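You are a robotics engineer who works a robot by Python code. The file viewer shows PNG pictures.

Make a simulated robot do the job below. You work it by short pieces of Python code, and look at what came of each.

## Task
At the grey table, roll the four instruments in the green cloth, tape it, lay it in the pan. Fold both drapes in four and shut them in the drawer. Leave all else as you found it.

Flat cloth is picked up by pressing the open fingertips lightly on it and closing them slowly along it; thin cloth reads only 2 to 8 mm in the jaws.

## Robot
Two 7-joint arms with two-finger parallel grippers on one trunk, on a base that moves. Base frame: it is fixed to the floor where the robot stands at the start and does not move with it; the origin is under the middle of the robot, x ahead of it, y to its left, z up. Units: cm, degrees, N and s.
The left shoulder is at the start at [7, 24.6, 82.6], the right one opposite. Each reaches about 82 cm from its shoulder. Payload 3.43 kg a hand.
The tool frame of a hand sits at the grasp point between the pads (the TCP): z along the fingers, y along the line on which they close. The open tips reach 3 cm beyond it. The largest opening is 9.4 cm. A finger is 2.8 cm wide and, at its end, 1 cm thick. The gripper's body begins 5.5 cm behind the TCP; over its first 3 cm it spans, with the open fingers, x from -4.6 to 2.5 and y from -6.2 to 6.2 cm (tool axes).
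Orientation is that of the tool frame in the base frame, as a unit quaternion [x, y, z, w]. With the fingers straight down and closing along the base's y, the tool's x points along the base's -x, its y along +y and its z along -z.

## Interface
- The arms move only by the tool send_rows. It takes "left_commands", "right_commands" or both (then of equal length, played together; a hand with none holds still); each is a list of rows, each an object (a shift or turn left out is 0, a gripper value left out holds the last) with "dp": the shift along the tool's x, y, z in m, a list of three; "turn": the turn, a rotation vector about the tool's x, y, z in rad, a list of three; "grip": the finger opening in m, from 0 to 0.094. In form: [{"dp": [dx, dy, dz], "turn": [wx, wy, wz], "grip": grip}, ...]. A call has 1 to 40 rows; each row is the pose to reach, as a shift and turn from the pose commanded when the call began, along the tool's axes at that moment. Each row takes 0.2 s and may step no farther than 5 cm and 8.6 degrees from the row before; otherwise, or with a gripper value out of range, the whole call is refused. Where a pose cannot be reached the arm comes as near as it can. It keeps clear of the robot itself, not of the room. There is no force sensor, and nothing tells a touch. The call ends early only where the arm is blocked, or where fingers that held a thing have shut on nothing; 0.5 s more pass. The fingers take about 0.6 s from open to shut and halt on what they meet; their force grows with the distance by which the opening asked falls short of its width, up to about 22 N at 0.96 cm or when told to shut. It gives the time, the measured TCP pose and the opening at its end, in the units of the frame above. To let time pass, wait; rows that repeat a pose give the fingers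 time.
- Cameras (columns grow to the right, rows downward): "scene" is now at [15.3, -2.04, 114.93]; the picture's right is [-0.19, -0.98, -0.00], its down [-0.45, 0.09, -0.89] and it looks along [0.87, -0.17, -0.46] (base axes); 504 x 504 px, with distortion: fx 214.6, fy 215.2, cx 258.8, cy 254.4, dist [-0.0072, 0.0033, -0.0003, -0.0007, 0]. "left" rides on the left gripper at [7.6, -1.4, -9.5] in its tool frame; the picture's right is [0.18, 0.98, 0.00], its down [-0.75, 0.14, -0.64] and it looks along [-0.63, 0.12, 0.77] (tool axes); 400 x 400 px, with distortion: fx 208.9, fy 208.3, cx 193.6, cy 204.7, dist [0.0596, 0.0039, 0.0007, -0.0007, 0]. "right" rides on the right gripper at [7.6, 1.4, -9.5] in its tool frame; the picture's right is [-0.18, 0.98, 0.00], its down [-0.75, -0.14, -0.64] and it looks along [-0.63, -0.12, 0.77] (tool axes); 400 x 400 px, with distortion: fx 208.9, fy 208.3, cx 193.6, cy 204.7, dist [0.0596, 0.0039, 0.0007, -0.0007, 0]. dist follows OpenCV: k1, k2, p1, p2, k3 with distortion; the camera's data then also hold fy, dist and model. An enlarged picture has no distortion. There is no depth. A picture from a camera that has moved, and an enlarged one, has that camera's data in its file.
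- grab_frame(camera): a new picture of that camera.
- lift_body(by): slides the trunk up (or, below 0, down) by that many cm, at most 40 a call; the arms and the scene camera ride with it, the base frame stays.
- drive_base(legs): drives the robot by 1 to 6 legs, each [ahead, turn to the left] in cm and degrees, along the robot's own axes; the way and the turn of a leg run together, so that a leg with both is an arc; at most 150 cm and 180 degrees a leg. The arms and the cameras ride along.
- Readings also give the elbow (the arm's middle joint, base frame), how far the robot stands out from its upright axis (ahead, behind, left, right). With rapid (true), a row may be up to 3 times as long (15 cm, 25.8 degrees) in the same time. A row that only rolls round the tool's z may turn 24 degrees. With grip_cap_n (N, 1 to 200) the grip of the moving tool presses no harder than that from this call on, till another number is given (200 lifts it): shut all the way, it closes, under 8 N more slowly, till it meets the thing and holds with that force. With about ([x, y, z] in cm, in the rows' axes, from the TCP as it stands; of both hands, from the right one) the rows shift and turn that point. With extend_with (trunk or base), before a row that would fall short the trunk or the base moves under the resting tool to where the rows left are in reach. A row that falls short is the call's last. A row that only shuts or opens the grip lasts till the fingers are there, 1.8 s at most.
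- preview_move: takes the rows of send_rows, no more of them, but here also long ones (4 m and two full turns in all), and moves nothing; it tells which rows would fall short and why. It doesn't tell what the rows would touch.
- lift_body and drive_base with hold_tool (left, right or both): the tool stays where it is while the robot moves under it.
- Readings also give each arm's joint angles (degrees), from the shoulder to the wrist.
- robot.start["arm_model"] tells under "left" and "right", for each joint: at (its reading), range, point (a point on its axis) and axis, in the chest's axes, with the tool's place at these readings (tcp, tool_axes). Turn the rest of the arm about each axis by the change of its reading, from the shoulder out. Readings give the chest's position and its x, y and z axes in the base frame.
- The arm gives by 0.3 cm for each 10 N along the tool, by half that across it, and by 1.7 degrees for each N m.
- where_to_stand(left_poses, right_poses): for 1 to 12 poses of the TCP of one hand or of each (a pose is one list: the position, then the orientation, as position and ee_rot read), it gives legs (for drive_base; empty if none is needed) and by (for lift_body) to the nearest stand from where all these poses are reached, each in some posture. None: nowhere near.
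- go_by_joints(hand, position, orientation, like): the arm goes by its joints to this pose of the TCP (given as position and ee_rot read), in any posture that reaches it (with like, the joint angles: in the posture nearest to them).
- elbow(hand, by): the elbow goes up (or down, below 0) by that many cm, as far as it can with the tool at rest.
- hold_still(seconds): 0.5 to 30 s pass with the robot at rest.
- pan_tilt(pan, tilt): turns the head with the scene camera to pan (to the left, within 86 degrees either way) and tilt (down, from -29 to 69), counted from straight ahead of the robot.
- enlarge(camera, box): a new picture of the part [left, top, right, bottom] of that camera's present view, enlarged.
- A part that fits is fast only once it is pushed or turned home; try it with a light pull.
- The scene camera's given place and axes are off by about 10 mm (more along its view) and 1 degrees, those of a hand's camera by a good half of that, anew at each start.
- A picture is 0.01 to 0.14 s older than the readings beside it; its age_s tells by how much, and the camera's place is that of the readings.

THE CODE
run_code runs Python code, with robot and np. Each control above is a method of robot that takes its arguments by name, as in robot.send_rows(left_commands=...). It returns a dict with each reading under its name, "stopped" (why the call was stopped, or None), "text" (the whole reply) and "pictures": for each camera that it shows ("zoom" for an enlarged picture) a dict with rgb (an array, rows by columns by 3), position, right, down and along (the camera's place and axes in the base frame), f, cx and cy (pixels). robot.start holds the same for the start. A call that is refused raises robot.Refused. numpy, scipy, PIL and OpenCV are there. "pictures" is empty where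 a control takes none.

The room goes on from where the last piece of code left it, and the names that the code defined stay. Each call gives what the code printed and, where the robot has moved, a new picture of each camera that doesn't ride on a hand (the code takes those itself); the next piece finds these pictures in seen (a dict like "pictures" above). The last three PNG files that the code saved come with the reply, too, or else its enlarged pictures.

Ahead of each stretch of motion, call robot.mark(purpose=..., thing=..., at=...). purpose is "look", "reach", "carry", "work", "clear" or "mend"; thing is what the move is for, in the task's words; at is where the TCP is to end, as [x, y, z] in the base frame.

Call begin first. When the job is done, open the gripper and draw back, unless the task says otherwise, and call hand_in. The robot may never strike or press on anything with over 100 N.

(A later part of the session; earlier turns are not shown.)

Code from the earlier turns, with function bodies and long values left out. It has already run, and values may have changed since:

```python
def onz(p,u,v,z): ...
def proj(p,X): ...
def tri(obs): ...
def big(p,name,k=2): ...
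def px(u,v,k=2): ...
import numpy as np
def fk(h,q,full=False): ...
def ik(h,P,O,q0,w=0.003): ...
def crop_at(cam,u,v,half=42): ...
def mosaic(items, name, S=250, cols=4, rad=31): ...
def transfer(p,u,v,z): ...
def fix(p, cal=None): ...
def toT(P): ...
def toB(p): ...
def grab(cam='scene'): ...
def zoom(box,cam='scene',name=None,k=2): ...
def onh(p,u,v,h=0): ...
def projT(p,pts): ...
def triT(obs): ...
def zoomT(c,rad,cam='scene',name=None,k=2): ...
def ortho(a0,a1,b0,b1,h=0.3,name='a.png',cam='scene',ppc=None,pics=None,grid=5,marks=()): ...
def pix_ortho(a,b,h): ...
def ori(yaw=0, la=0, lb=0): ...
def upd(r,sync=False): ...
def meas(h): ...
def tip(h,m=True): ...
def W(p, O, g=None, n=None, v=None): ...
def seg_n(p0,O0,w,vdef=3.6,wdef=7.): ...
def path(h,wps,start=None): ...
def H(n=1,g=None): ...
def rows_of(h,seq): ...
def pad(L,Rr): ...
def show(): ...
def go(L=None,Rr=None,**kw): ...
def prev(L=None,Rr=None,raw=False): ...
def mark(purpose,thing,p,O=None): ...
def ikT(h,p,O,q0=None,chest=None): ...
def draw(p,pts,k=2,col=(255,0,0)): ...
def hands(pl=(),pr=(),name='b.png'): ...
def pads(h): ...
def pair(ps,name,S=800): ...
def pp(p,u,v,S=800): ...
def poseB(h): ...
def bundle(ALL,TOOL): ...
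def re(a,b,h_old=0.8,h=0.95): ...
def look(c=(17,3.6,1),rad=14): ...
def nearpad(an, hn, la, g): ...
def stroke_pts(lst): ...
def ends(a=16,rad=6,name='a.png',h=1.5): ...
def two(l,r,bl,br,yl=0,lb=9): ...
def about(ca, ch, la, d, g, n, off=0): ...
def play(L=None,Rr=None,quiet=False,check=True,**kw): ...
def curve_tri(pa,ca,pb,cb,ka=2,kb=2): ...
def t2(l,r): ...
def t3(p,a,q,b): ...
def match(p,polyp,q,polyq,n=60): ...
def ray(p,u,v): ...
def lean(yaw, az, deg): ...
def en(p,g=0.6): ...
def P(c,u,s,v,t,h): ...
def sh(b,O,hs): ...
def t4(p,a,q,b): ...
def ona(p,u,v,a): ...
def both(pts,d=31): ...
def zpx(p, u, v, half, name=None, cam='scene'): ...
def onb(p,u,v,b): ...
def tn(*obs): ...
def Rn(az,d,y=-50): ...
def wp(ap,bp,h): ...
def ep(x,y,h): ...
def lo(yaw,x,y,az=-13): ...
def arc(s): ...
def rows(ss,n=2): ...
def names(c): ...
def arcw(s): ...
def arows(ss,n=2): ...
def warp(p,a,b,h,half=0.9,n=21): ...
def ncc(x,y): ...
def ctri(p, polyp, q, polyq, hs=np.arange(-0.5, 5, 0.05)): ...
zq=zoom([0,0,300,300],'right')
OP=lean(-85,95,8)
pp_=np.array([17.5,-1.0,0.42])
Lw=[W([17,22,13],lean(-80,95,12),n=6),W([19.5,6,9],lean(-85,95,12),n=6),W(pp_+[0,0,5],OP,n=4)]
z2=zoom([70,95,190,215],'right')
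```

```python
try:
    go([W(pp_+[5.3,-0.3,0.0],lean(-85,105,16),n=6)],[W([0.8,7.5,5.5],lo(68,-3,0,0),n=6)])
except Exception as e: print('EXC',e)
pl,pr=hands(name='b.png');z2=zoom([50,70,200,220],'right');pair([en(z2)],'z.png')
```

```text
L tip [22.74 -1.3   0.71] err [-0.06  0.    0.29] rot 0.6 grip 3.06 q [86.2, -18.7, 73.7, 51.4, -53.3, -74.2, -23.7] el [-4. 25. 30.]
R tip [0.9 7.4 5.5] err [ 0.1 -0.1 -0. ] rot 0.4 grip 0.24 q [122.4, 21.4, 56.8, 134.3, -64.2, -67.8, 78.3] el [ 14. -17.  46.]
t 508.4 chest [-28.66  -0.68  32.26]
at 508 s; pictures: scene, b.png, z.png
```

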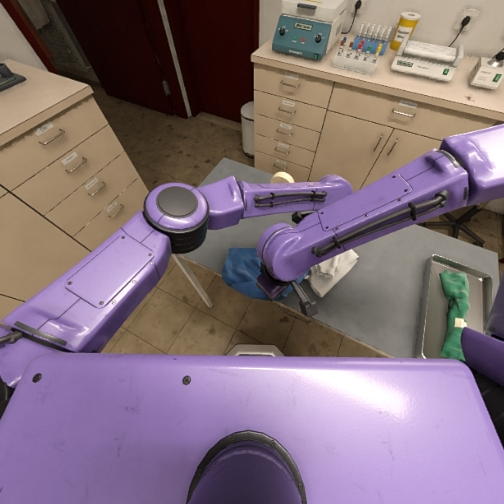

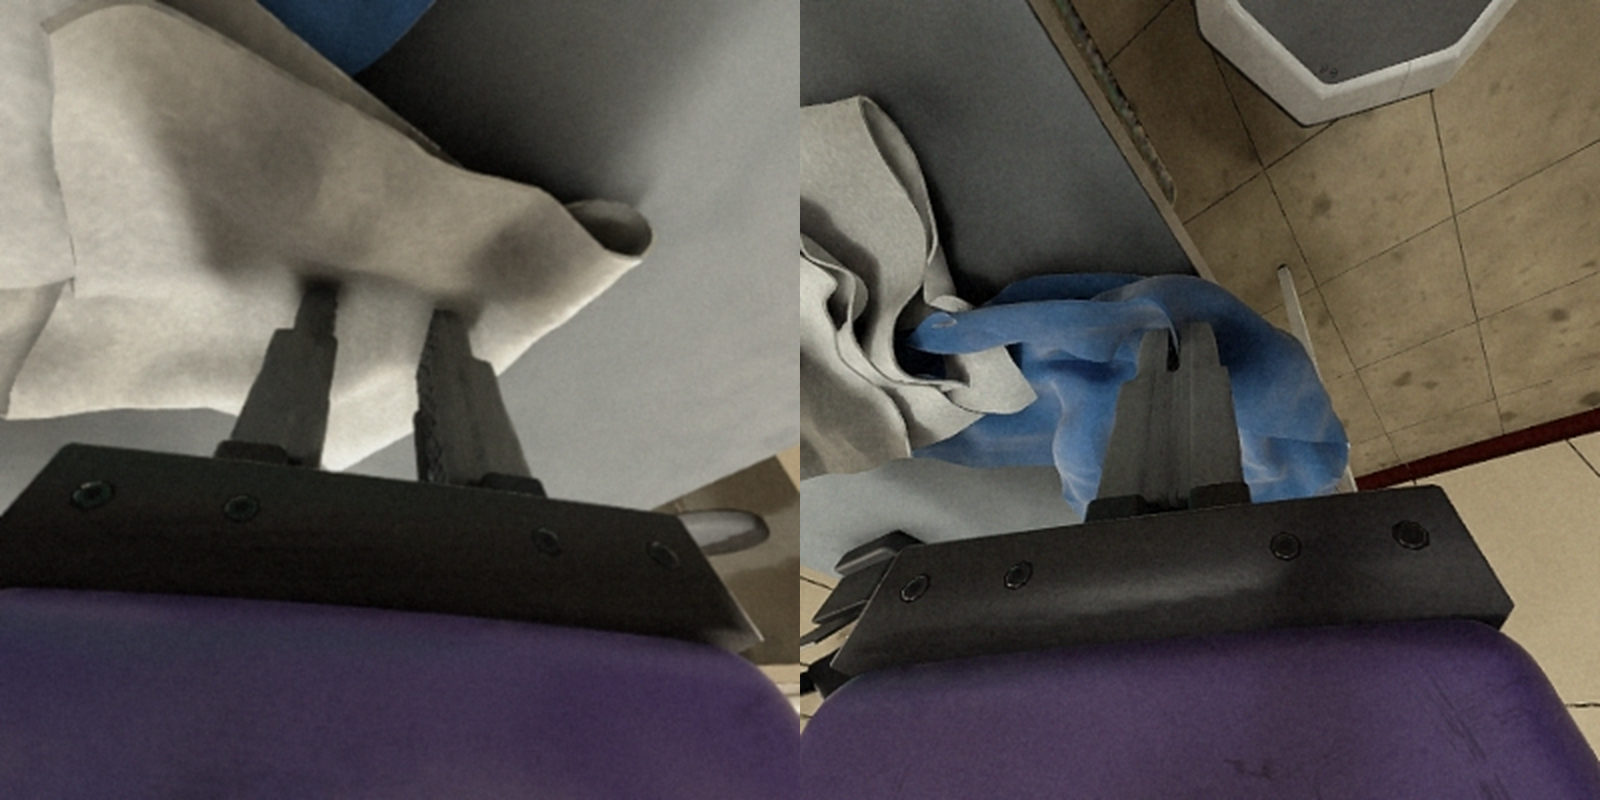

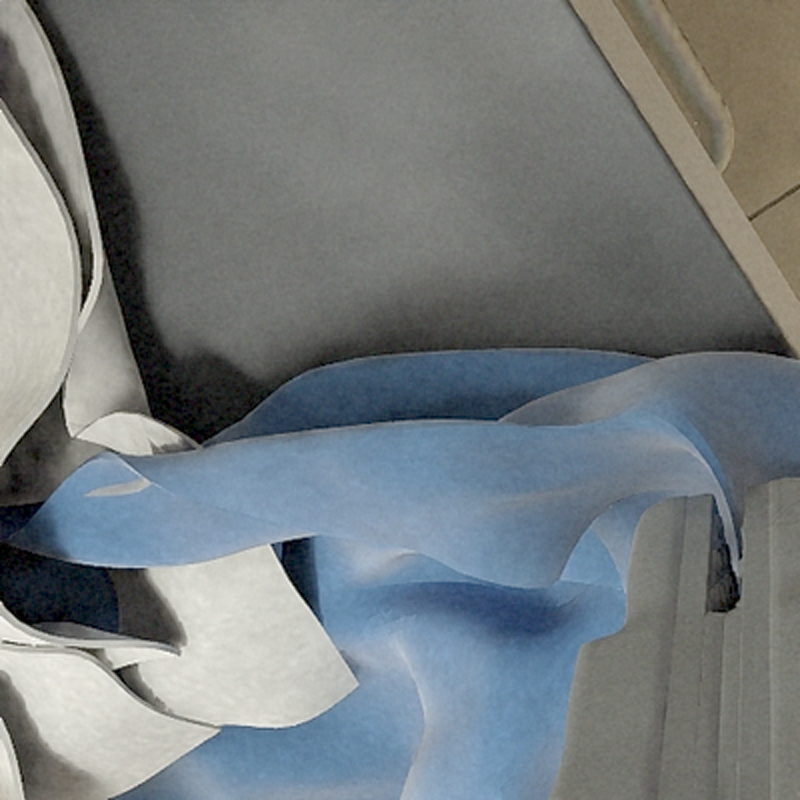

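```python
print('near fold',onh(pr,62/2,97/2,1.0).round(1))
for nm,u,h in [('sliver',(120,490),3.5),('bottom corner',(358,683),1.5),('2nd corner',(181,653),2.5),('3rd corner',(220,731),2.5),('white edge loop',(120,415),2)]:
    print(nm,onh(z2,*pp(z2,*u),h).round(1))
print('top corner',onh(pr,110/2,457/2,3).round(1),'top edge',onh(pr,35/2,285/2,3).round(1),onh(pr,0,235/2,2).round(1))
z1=zoomT([15,-5,1],13,'scene','z1.png')
print('L: top corner',onh(pl,50/2,35/2,3).round(1),'far fold',onh(pl,650/2,240/2,1.5).round(1),onh(pl,330/2,468/2,.5).round(1),onh(pl,5/2,417/2,1).round(1))
```

```text
near fold [ 6.3 -4.2  1. ]
sliver [9.2 2.1 3.5]
bottom corner [10.7  7.7  1.5]
2nd corner [12.1  5.1  2.5]
3rd corner [13.1  6.8  2.5]
white edge loop [9.4 1.5 2. ]
top corner [18.8  6.6  3. ] top edge [11.8 -1.   3. ] [11.9 -2.8  2. ]
L: top corner [16.   5.4  3. ] far fold [28.2  4.3  1.5] [ 22.6 -12.8   0.5] [  8.4 -10.5   1. ]
at 508 s; pictures: z1.png
```

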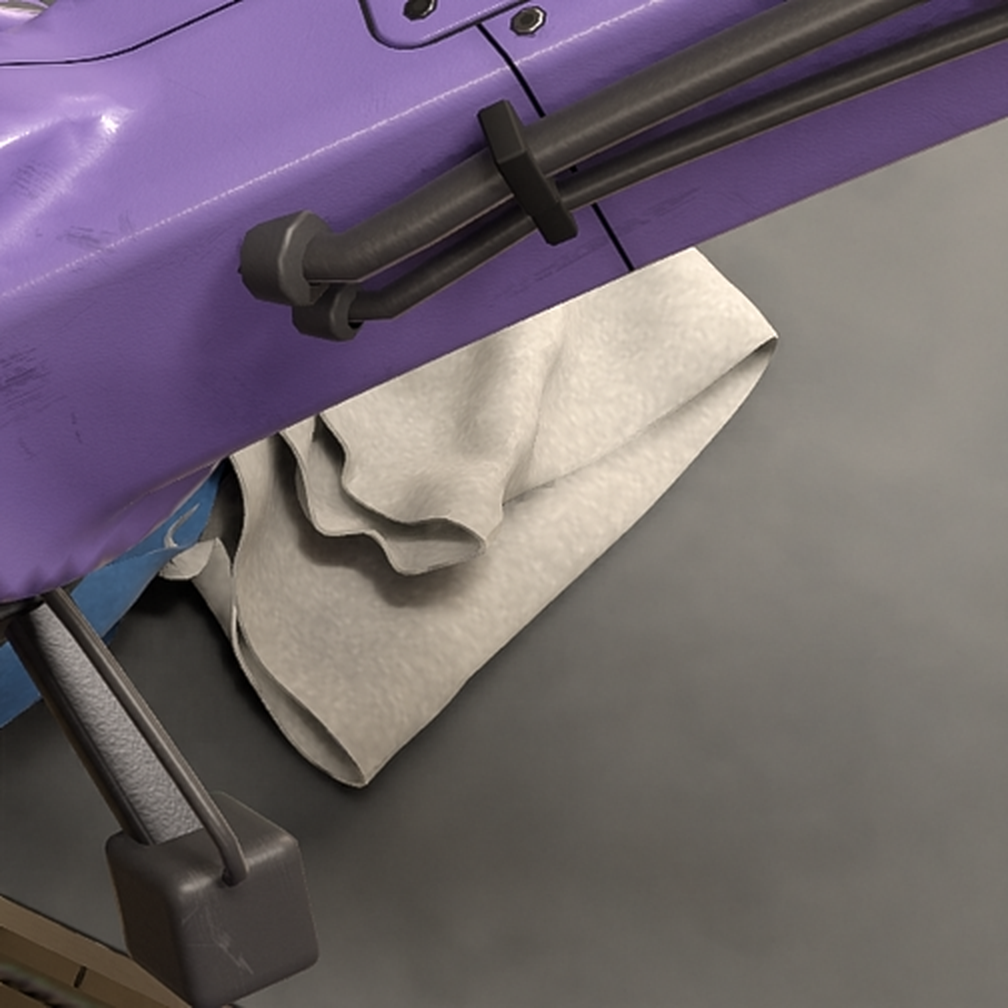

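```python
mark('mend','white drape',pp_,OP)
try:
    go([W(pp_+[2.4,-0.2,0.0],lean(-85,100,11),n=5)],[W([3.3,7.0,6],lo(68,-3,0,0),n=5)])
except Exception as e: print('EXC',e)
pl,pr=hands(name='b.png');z1=zoomT([15,-5,1],13,'scene','z1.png')
print('near fold',onh(z1,368/2,783/2,0.7))
```

```text
L tip [20.08 -1.14  0.59] err [0.18 0.06 0.17] rot 0.1 grip 2.97 q [89.6, -18.0, 70.8, 58.3, -52.5, -75.8, -16.7] el [-4. 26. 31.]
R tip [3.26 6.95 6.06] err [-0.04 -0.05  0.06] rot 0.1 grip 0.24 q [123.2, 25.5, 55.3, 133.2, -62.6, -68.7, 72.9] el [ 14. -19.  46.]
t 509.8 chest [-28.64  -0.68  32.26]
near fold [ 6.46 -4.27  0.7 ]
at 510 s; pictures: scene, b.png, z1.png
```

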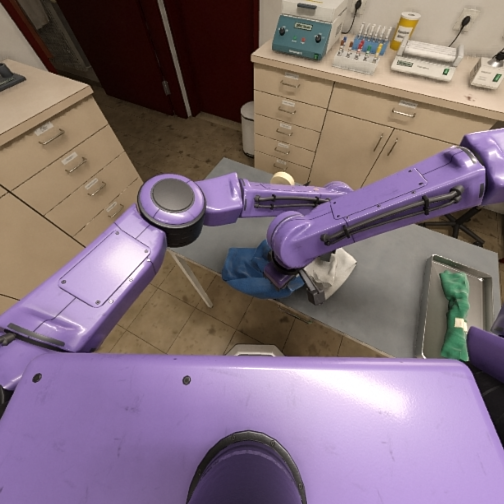

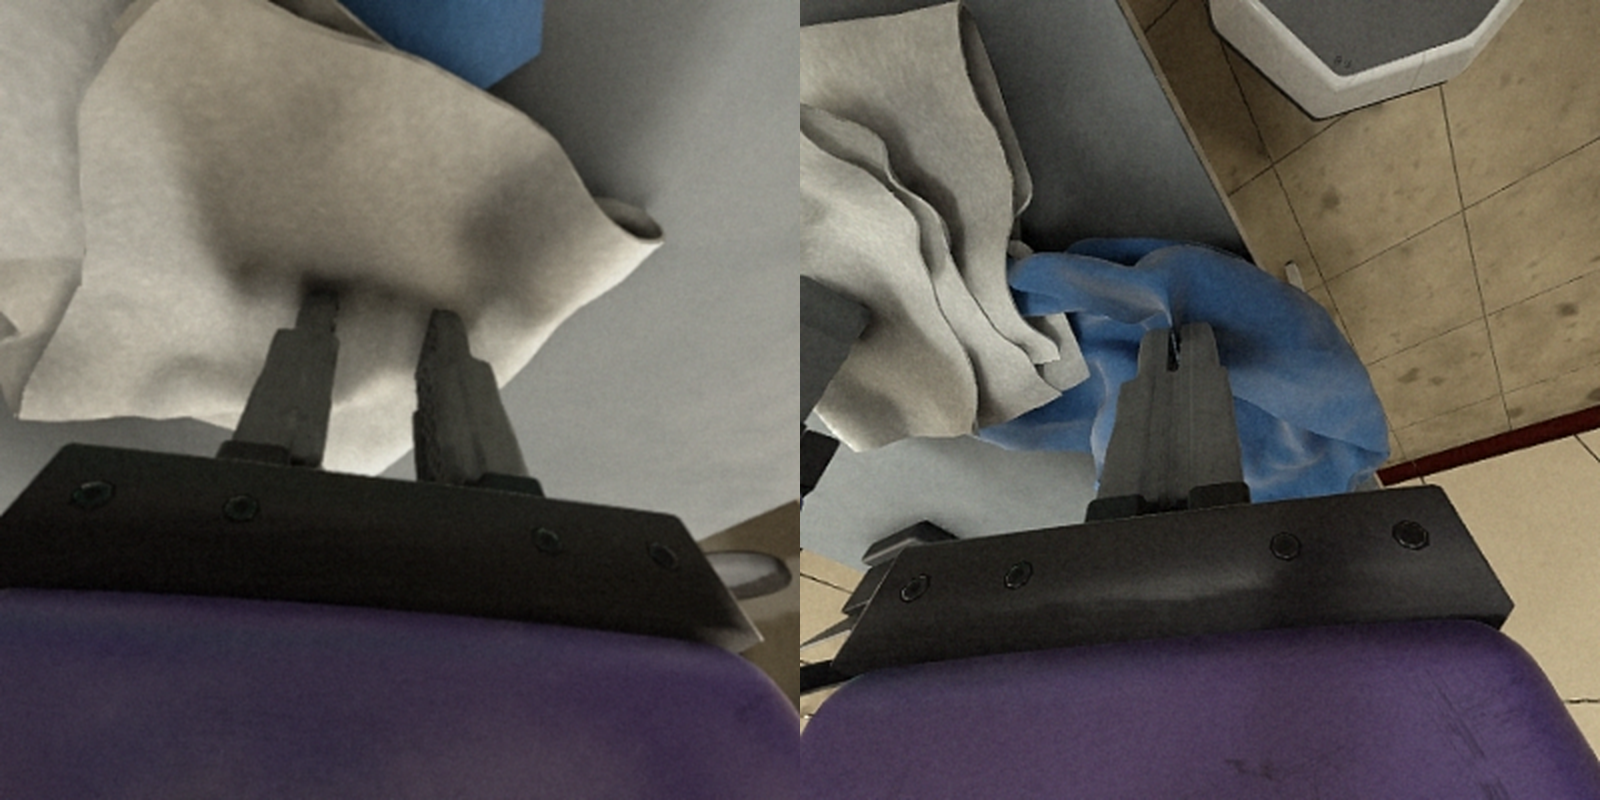

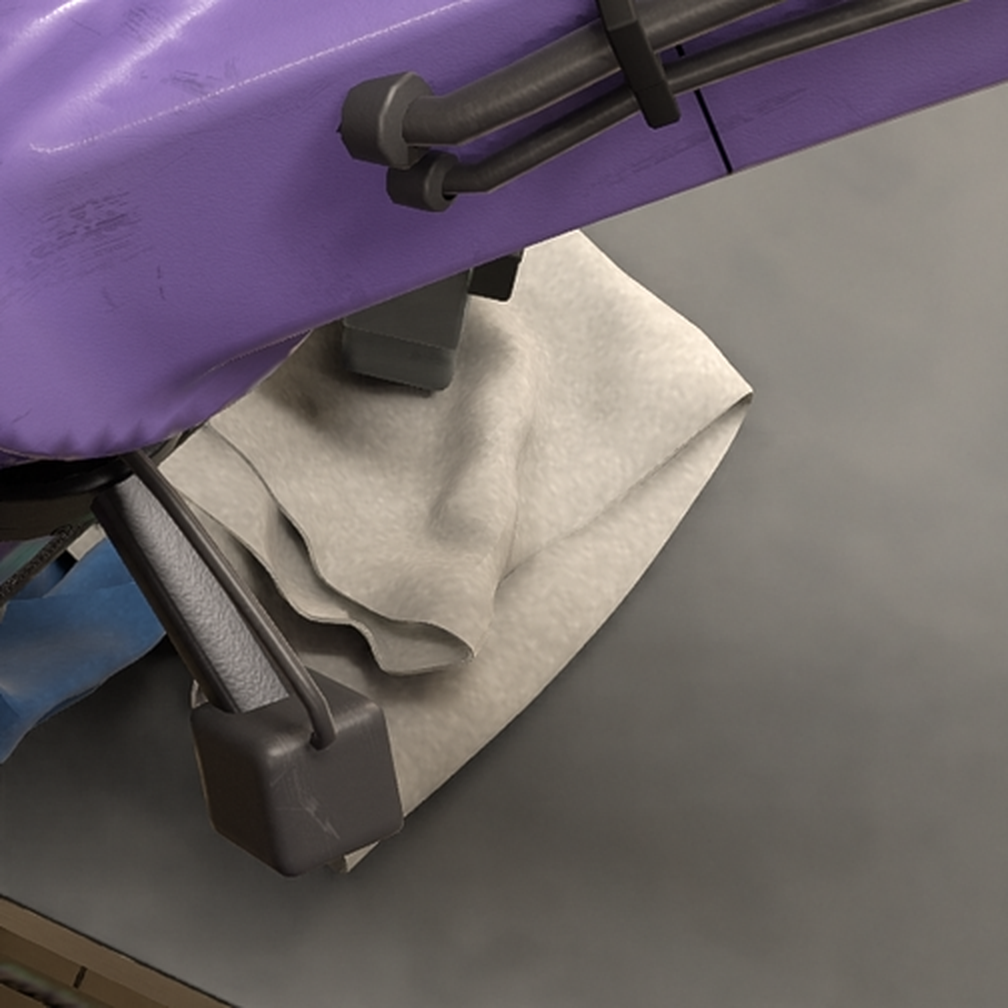

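```python
mark('work','white drape',[26,-1,0.5],OP)
try:
    go([W([25.8,-0.8,0.62],lean(-85,118,22),n=8)],[W([9.5,8.5,6],lo(68,0,0,0),n=8)])
except Exception as e: print('EXC',e)
pl,pr=hands(name='b.png');z1=zoomT([15,-2,1],15,'scene','z1.png')
```

```text
PREVIEW 8 right hand would fall short: row 8 (row 8: the arm would meet the other arm; short by 0.3 cm and 0.0 degrees; the last pose is in reach with the trunk moved by -25.0 cm; with extend_with the robot looks for a place from which the rows are in reach)
EXC preview
at 510 s; pictures: scene, b.png, z1.png
```

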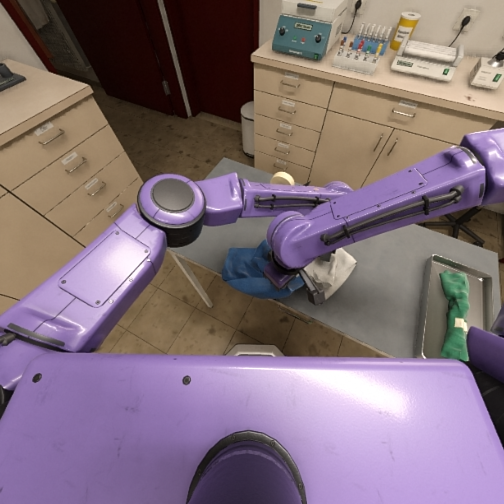

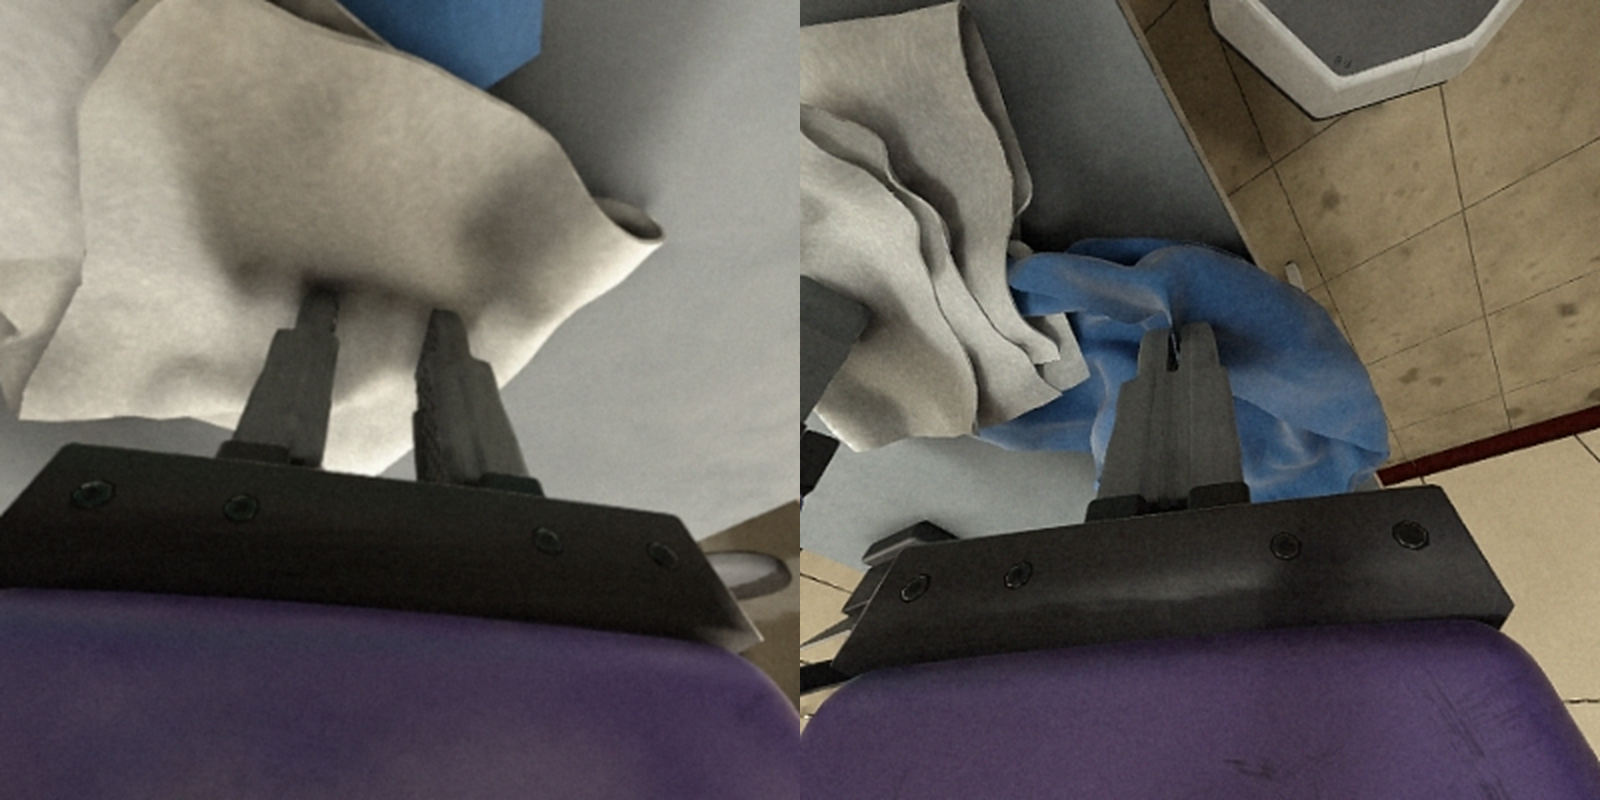

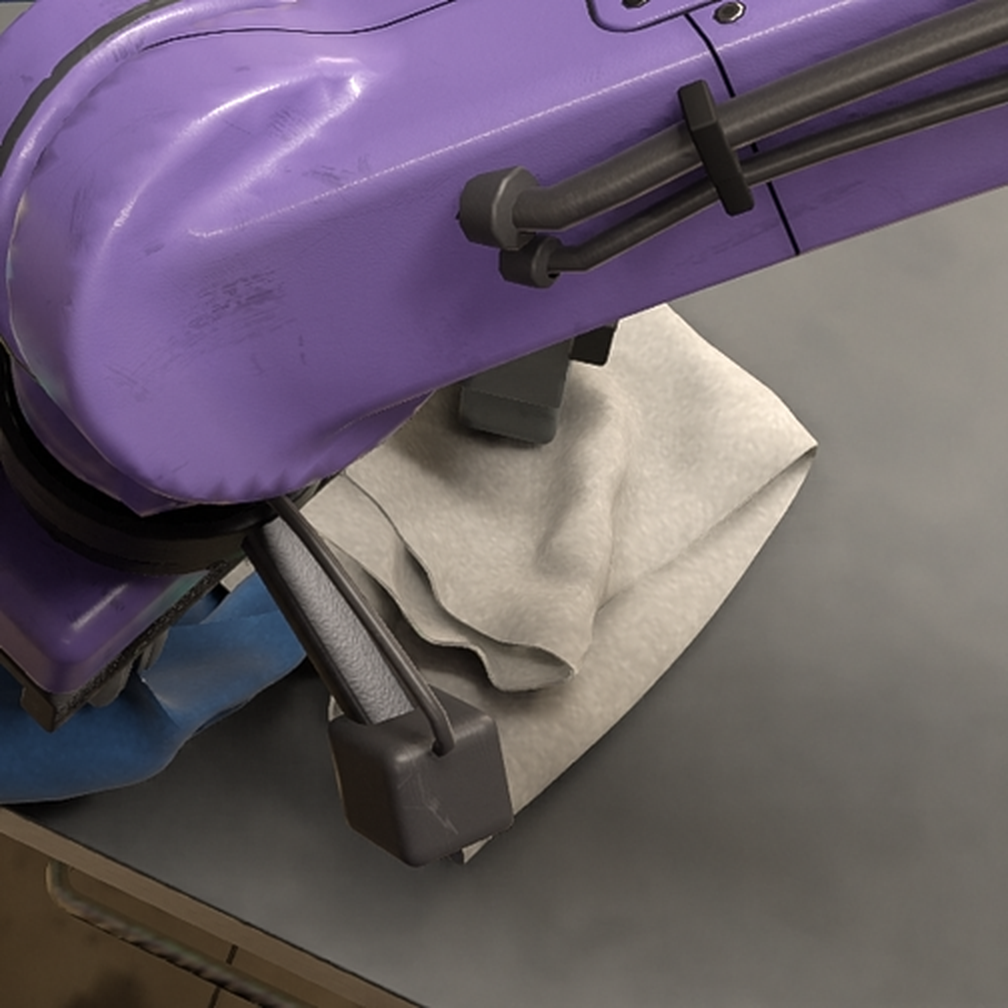

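```python
try:
    go([W([25.6,-0.8,0.6],lean(-85,112,21),n=8)],[W([9.0,7.2,5.5],lo(68,-9,0,0),n=8)])
except Exception as e: print('EXC',e)
pl,pr=hands(name='b.png');z1=zoomT([15,-2,1],15,'scene','z1.png')
```

```text
L tip [25.55 -0.81  0.93] err [-0.05 -0.01  0.33] rot 0.6 grip 3.01 q [84.6, -18.6, 74.6, 46.7, -53.1, -69.3, -31.7] el [-4. 25. 29.]
R tip [9.01 7.15 5.59] err [ 0.01 -0.05  0.09] rot 0.1 grip 0.24 q [123.6, 26.8, 51.5, 128.8, -67.3, -70.2, 69.7] el [ 14. -20.  45.]
t 512.7 chest [-28.73  -0.66  32.19]
at 513 s; pictures: scene, b.png, z1.png
```

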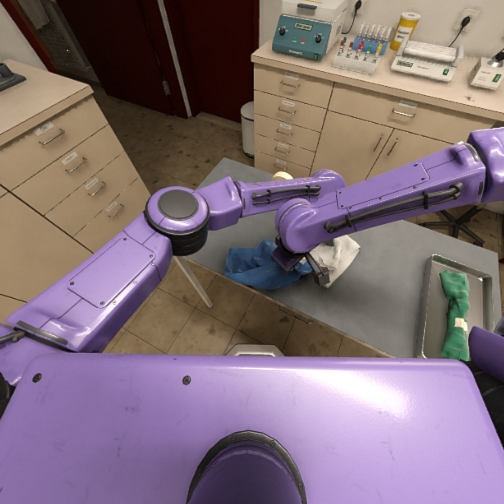

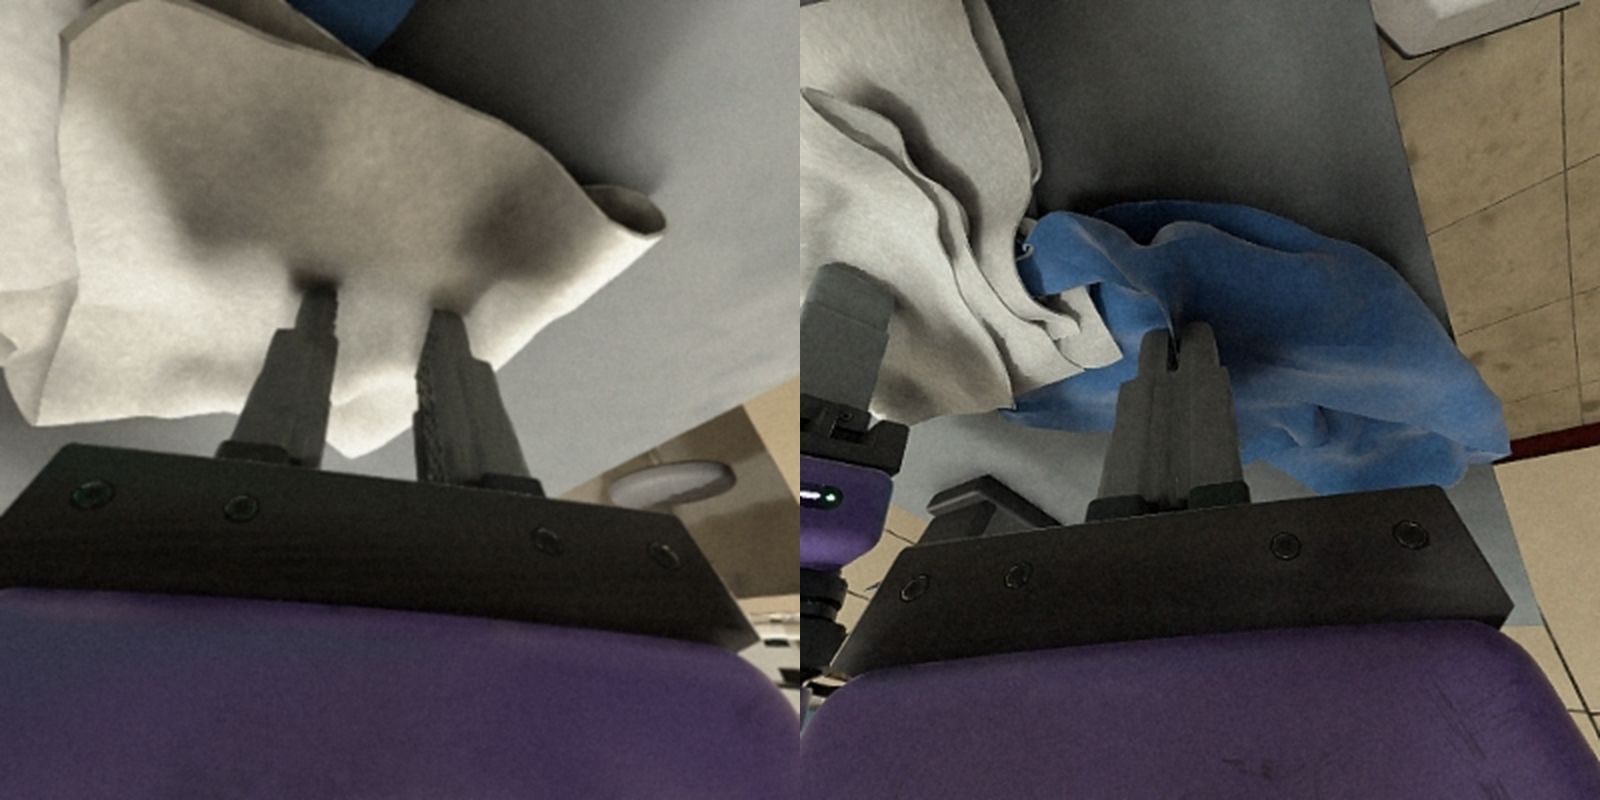

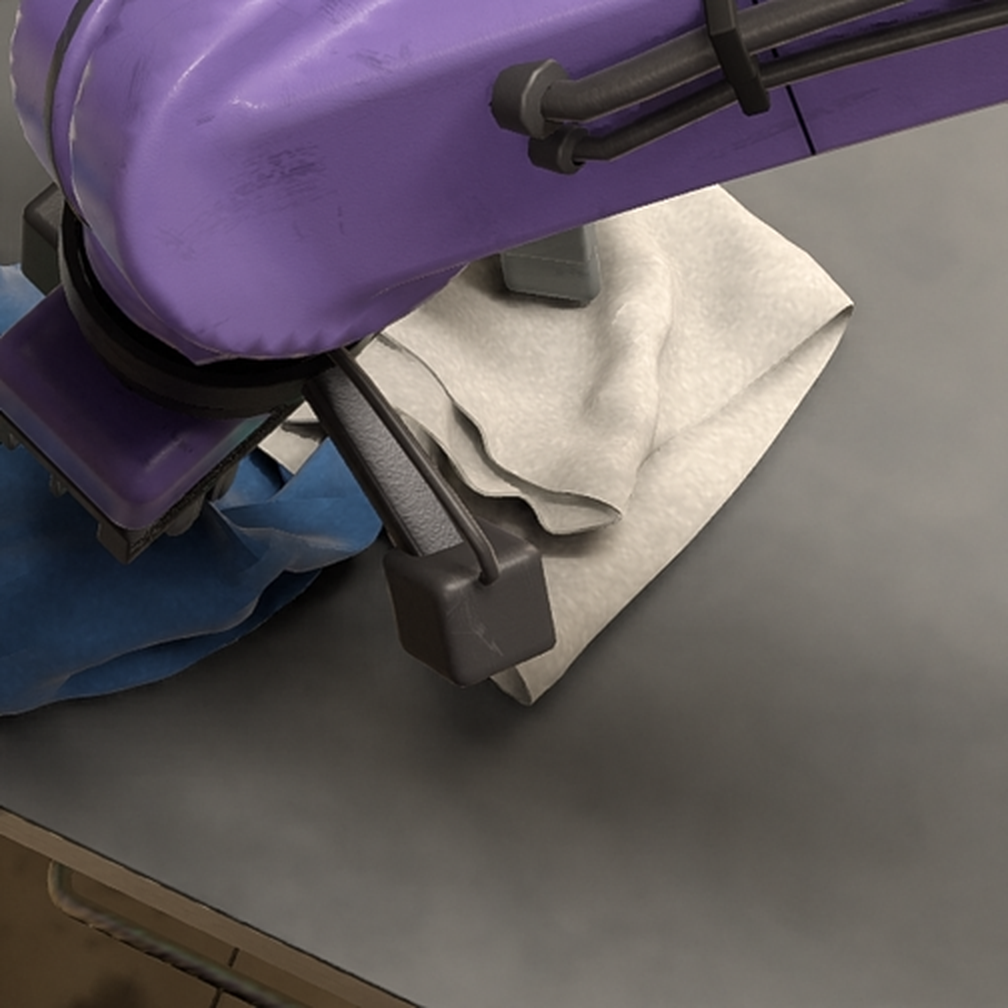

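```python
mark('reach','blue drape',[16,22,8],lean(-30,90,8))
go([W([25.2,0,5],lean(-85,112,20),n=3),W([23,12,9],lean(-75,95,15),n=5),W([17,24,9],lean(-30,90,8),n=7)],
   [H(3),W([6.5,5,5.8],lo(68,-6,-4,0),n=5),H(7)])
pl,pr=hands(name='b.png');ortho(-4,36,-14,34,1.0,'o.png');
```

```text
L tip [17.05 23.99  9.01] err [ 0.05 -0.01  0.01] rot 0.3 grip 2.99 q [109.1, 18.7, 62.8, 85.2, -39.2, -80.0, 23.9] el [-11.  42.  40.]
R tip [6.55 4.98 5.81] err [ 0.05 -0.02  0.01] rot 0.1 grip 0.24 q [124.8, 34.3, 50.5, 137.2, -72.2, -66.9, 70.8] el [ 14. -24.  45.]
t 516.8 chest [-28.59  -0.65  32.26]
o.png: a=36-y/25.00, b=34-x/25.00
at 517 s; pictures: scene, b.png, o.png
```

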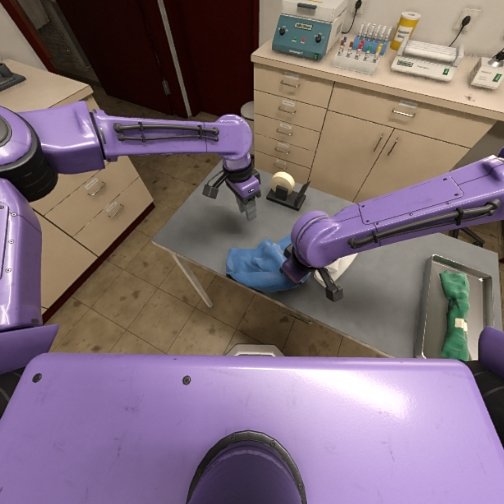

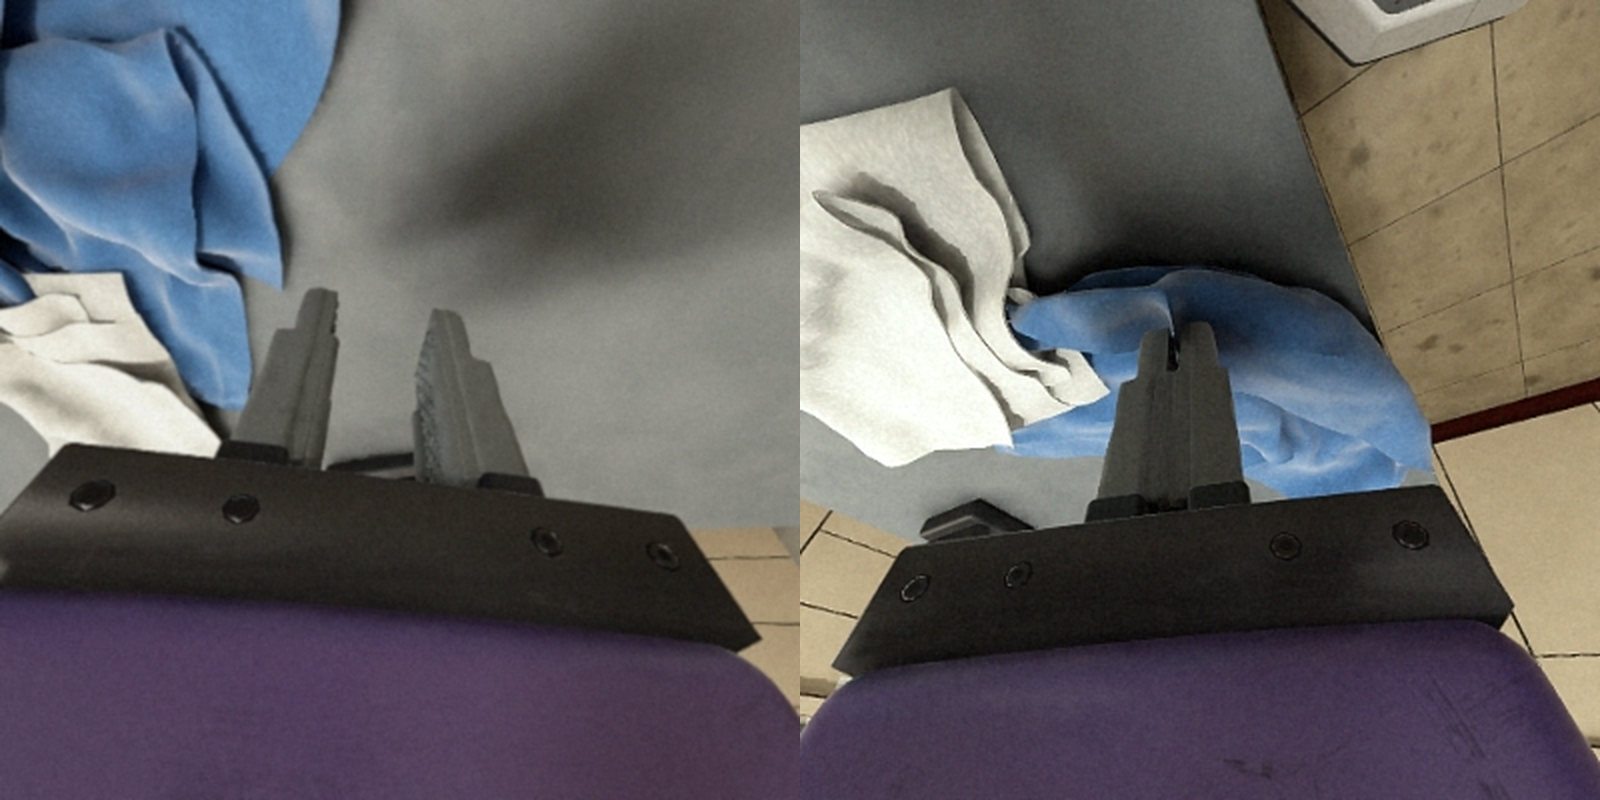

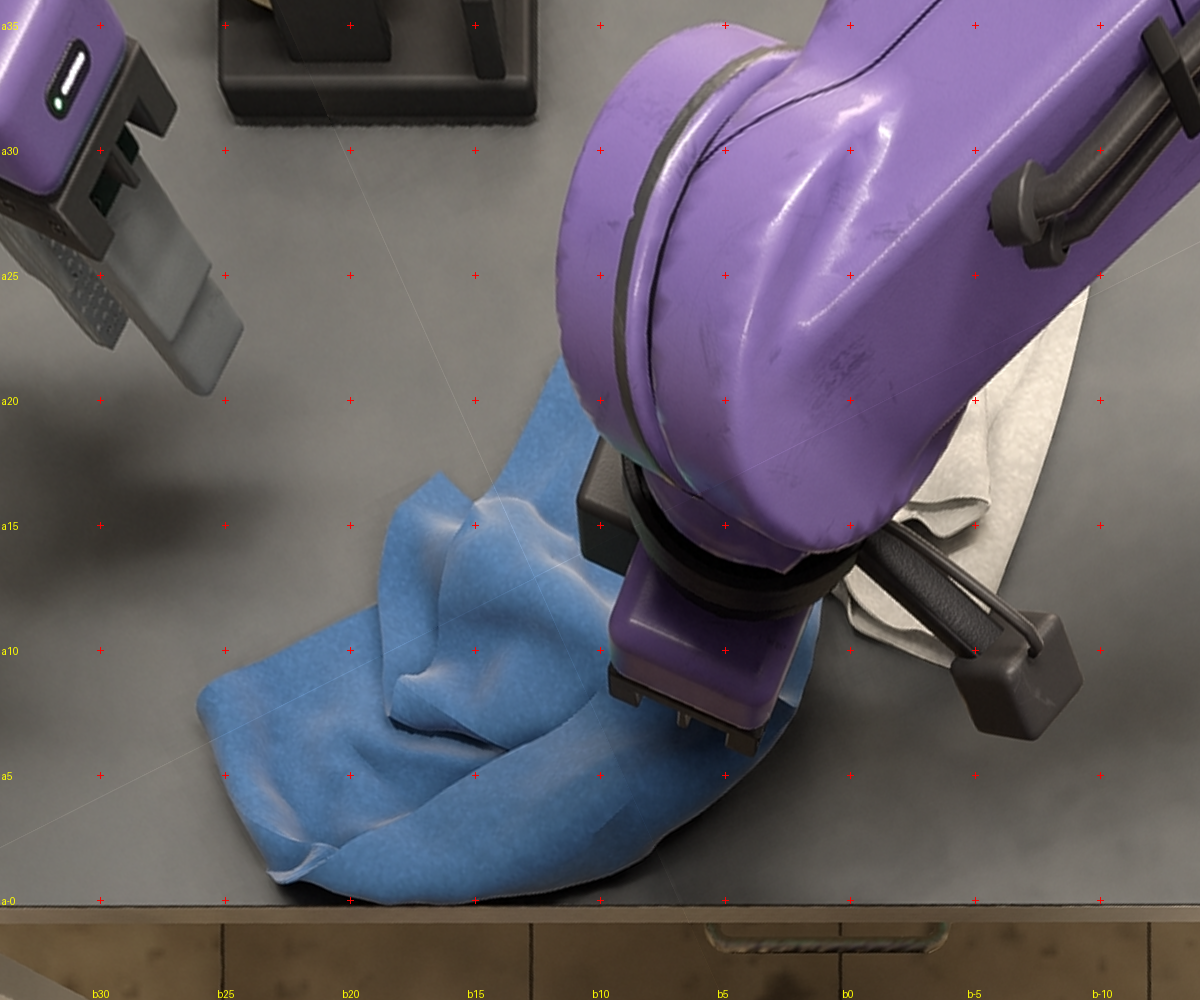

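```python
zl=zoom([70,60,170,160],'left');S2=zoomT([14.5,16.5,1.5],4.5,'scene');pair([en(zl),en(S2)],'z.png')
```

```text
at 517 s; pictures: z.png
```

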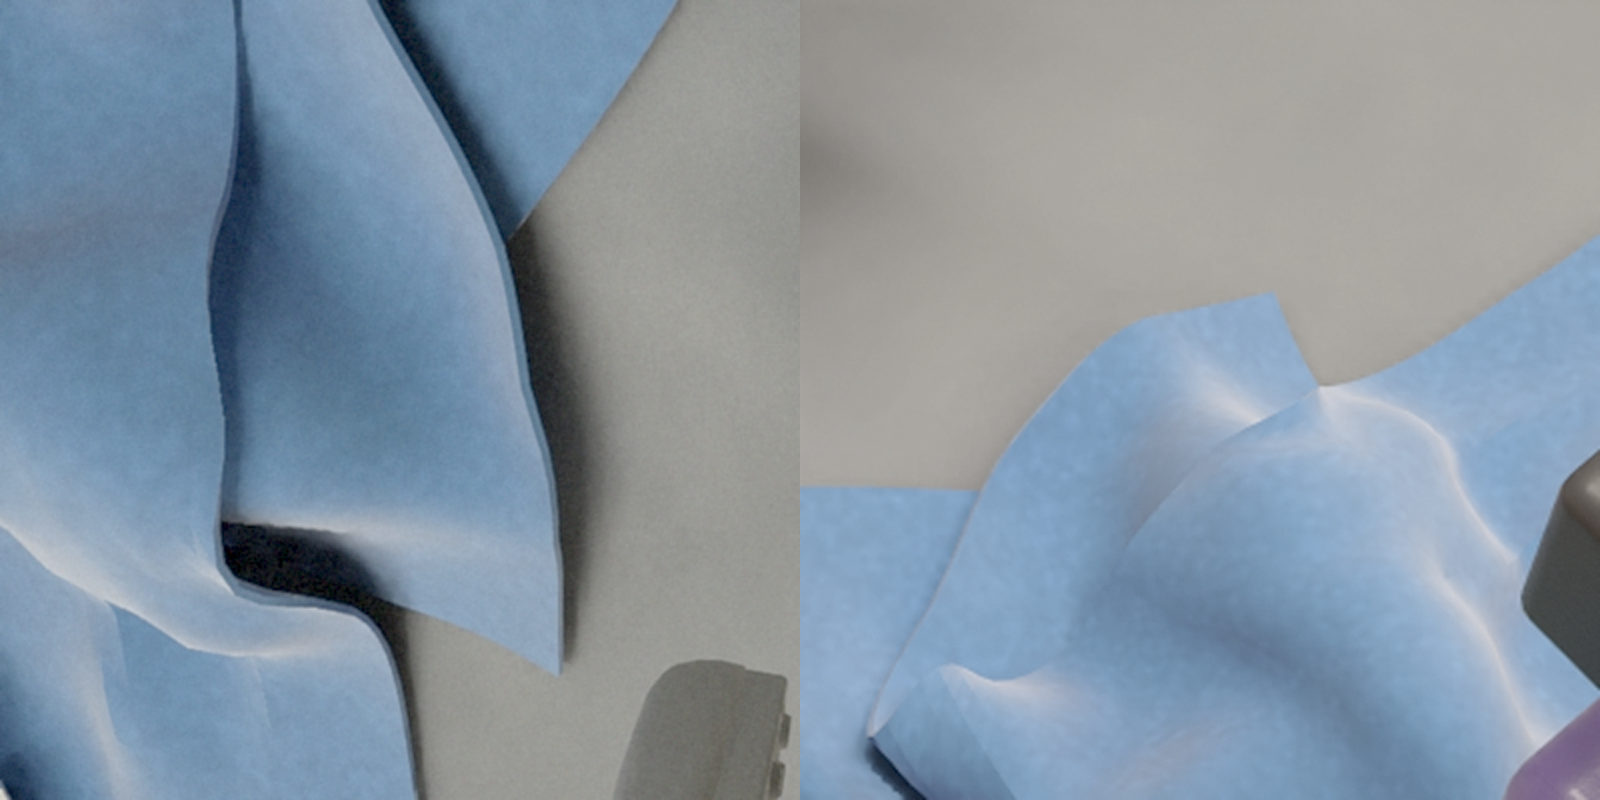

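```python
print('C1',t4(zl,(561,675),S2,(473,292)))
ctri(zl,[(560,580),(553,480),(528,385),(510,260),(470,160)],S2,[(473,292),(400,305),(330,322),(280,365),(215,440),(178,495),(140,590),(90,700)])
print('overlap')
ctri(zl,[(225,570),(222,480),(212,300),(235,150)],S2,[(520,386),(480,408),(410,450),(350,510),(300,580),(270,650)])
print([onh(zl,*pp(zl,*u),0.2).round(1) for u in [(400,660),(415,790),(440,620)]])
```

```text
C1 (array([17.58, 16.5 ,  0.42]), [0.06, 0.06])
(560, 580) [16.23 17.47  1.05] 0.3
(553, 480) [14.97 18.2   1.4 ] 0.4
(528, 385) [13.89 18.46  1.4 ] 0.9
(510, 260) [12.67 18.78  1.05] 0.6
(470, 160) [11.65 18.84  1.  ] 0.4
overlap
(225, 570) [14.32 14.72  3.25] 0.4
(222, 480) [13.43 15.29  3.15] 0.3
(212, 300) [11.82 16.04  2.6 ] 1.1
(235, 150) [10.71 16.44  1.3 ] 0.2
[array([16.9, 14.2,  0.2]), array([18.8, 13.2,  0.2]), array([16.5, 15.1,  0.2])]
at 517 s; pictures: none, as the robot has not moved
```

```python
uc=np.array([np.cos(np.radians(57)),np.sin(np.radians(57)),0]);OL=lean(-33,57,5)
pc=np.array([16.25,17.4,0])-0.5*uc;pc[2]=-0.1
mark('reach','blue drape',pc,OL)
try: go([W(pc+[0,0,4]+0.6*uc,OL,g=2.5,n=4),W(pc+[0,0,1],OL,n=2),W(pc,OL,n=2),W(pc-0.85*uc,OL,g=0,n=6),H(2)],None)
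except Exception as e: print('EXC',e)
zl=zoom([140,110,240,210],'left');S2=zoomT([14.5,16.5,1.5],6,'scene');pair([en(zl),en(S2)],'z.png')
```

```text
L tip [15.61 16.25  0.13] err [ 0.1  -0.02  0.23] rot 0.3 grip 0.2 q [102.4, 4.6, 58.0, 82.5, -46.5, -71.5, 28.7] el [-7. 37. 37.]
R tip [6.52 4.96 5.82] err [ 0.02 -0.04  0.02] rot 0.1 grip 0.24 q [124.8, 34.3, 50.5, 137.2, -72.2, -66.9, 70.8] el [ 14. -24.  45.]
t 520.0 chest [-28.64  -0.67  32.24]
at 520 s; pictures: scene, z.png
```

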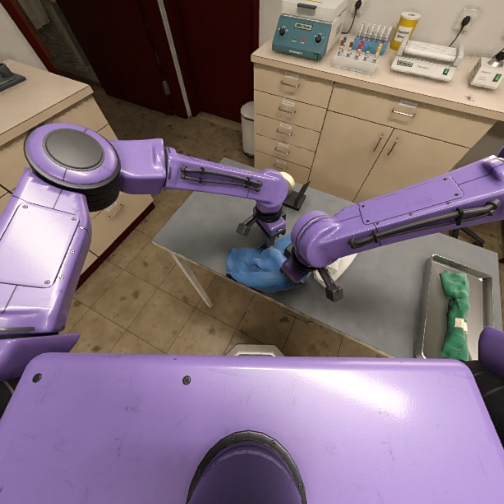

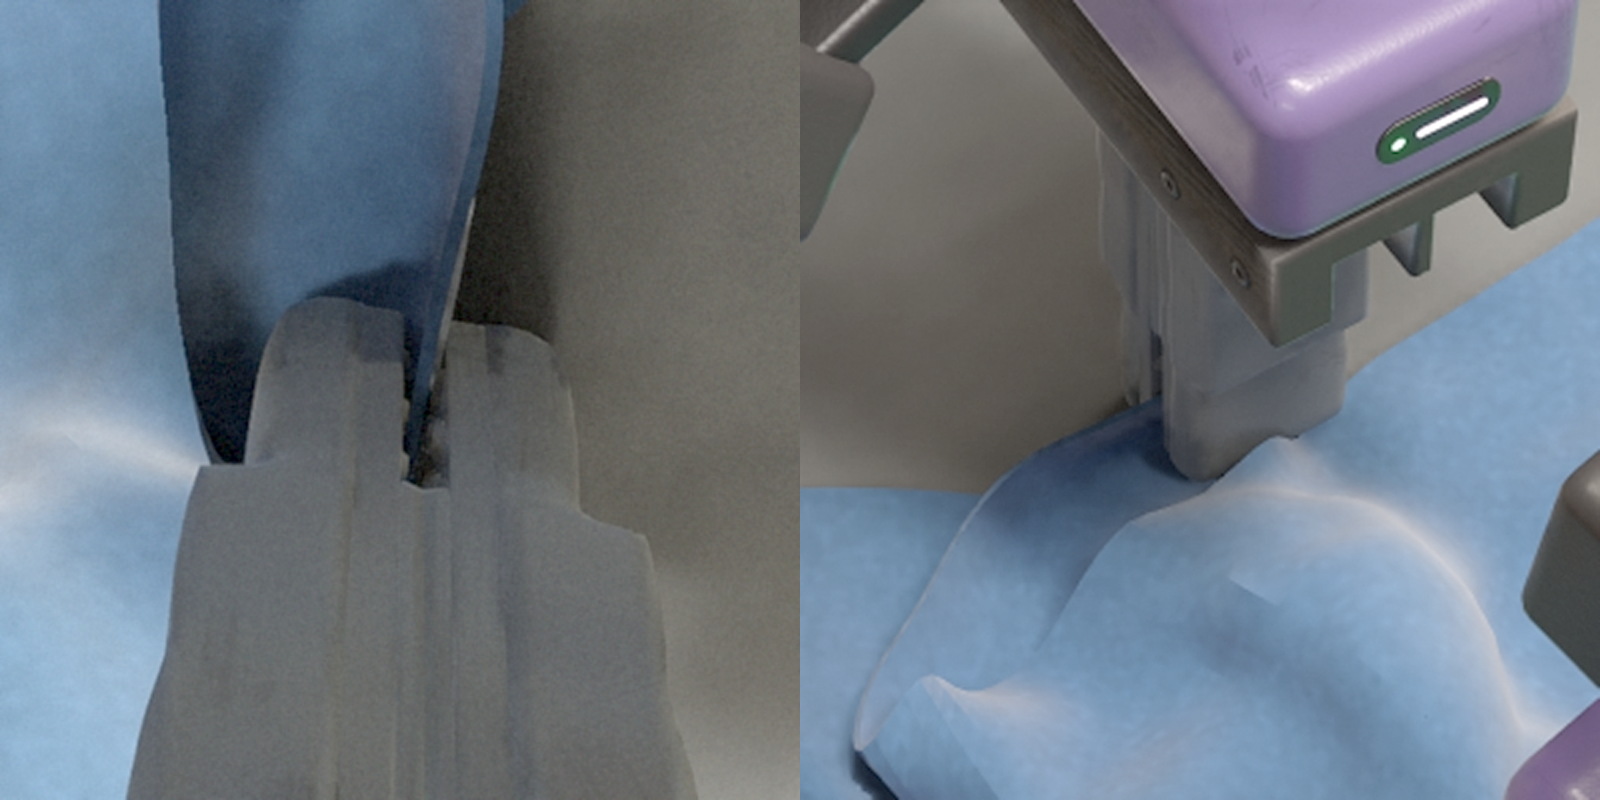

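```python
mark('work','blue drape',[26,39,2],lean(90,45,6))
try: go([W([16,19,3],lean(-25,57,5),n=3),W([16.5,26,6],lean(5,70,6),n=5),W([19,33,7],lean(45,70,6),n=6)],None)
except Exception as e: print('EXC',e)
pl,pr=hands(name='b.png');ortho(-4,36,-8,46,1.0,'o.png');
```

```text
L tip [19.05 32.95  7.  ] err [ 0.05 -0.05 -0.  ] rot 0.2 grip 0.2 q [113.7, 14.1, 45.0, 72.7, -24.8, -76.5, 78.7] el [-11.  41.  42.]
R tip [6.57 4.98 5.81] err [ 0.07 -0.02  0.01] rot 0.2 grip 0.24 q [124.8, 34.3, 50.5, 137.2, -72.2, -66.8, 70.8] el [ 14. -24.  45.]
t 523.3 chest [-28.58  -0.65  32.27]
o.png: a=36-y/24.07, b=46-x/24.07
at 523 s; pictures: scene, b.png, o.png
```

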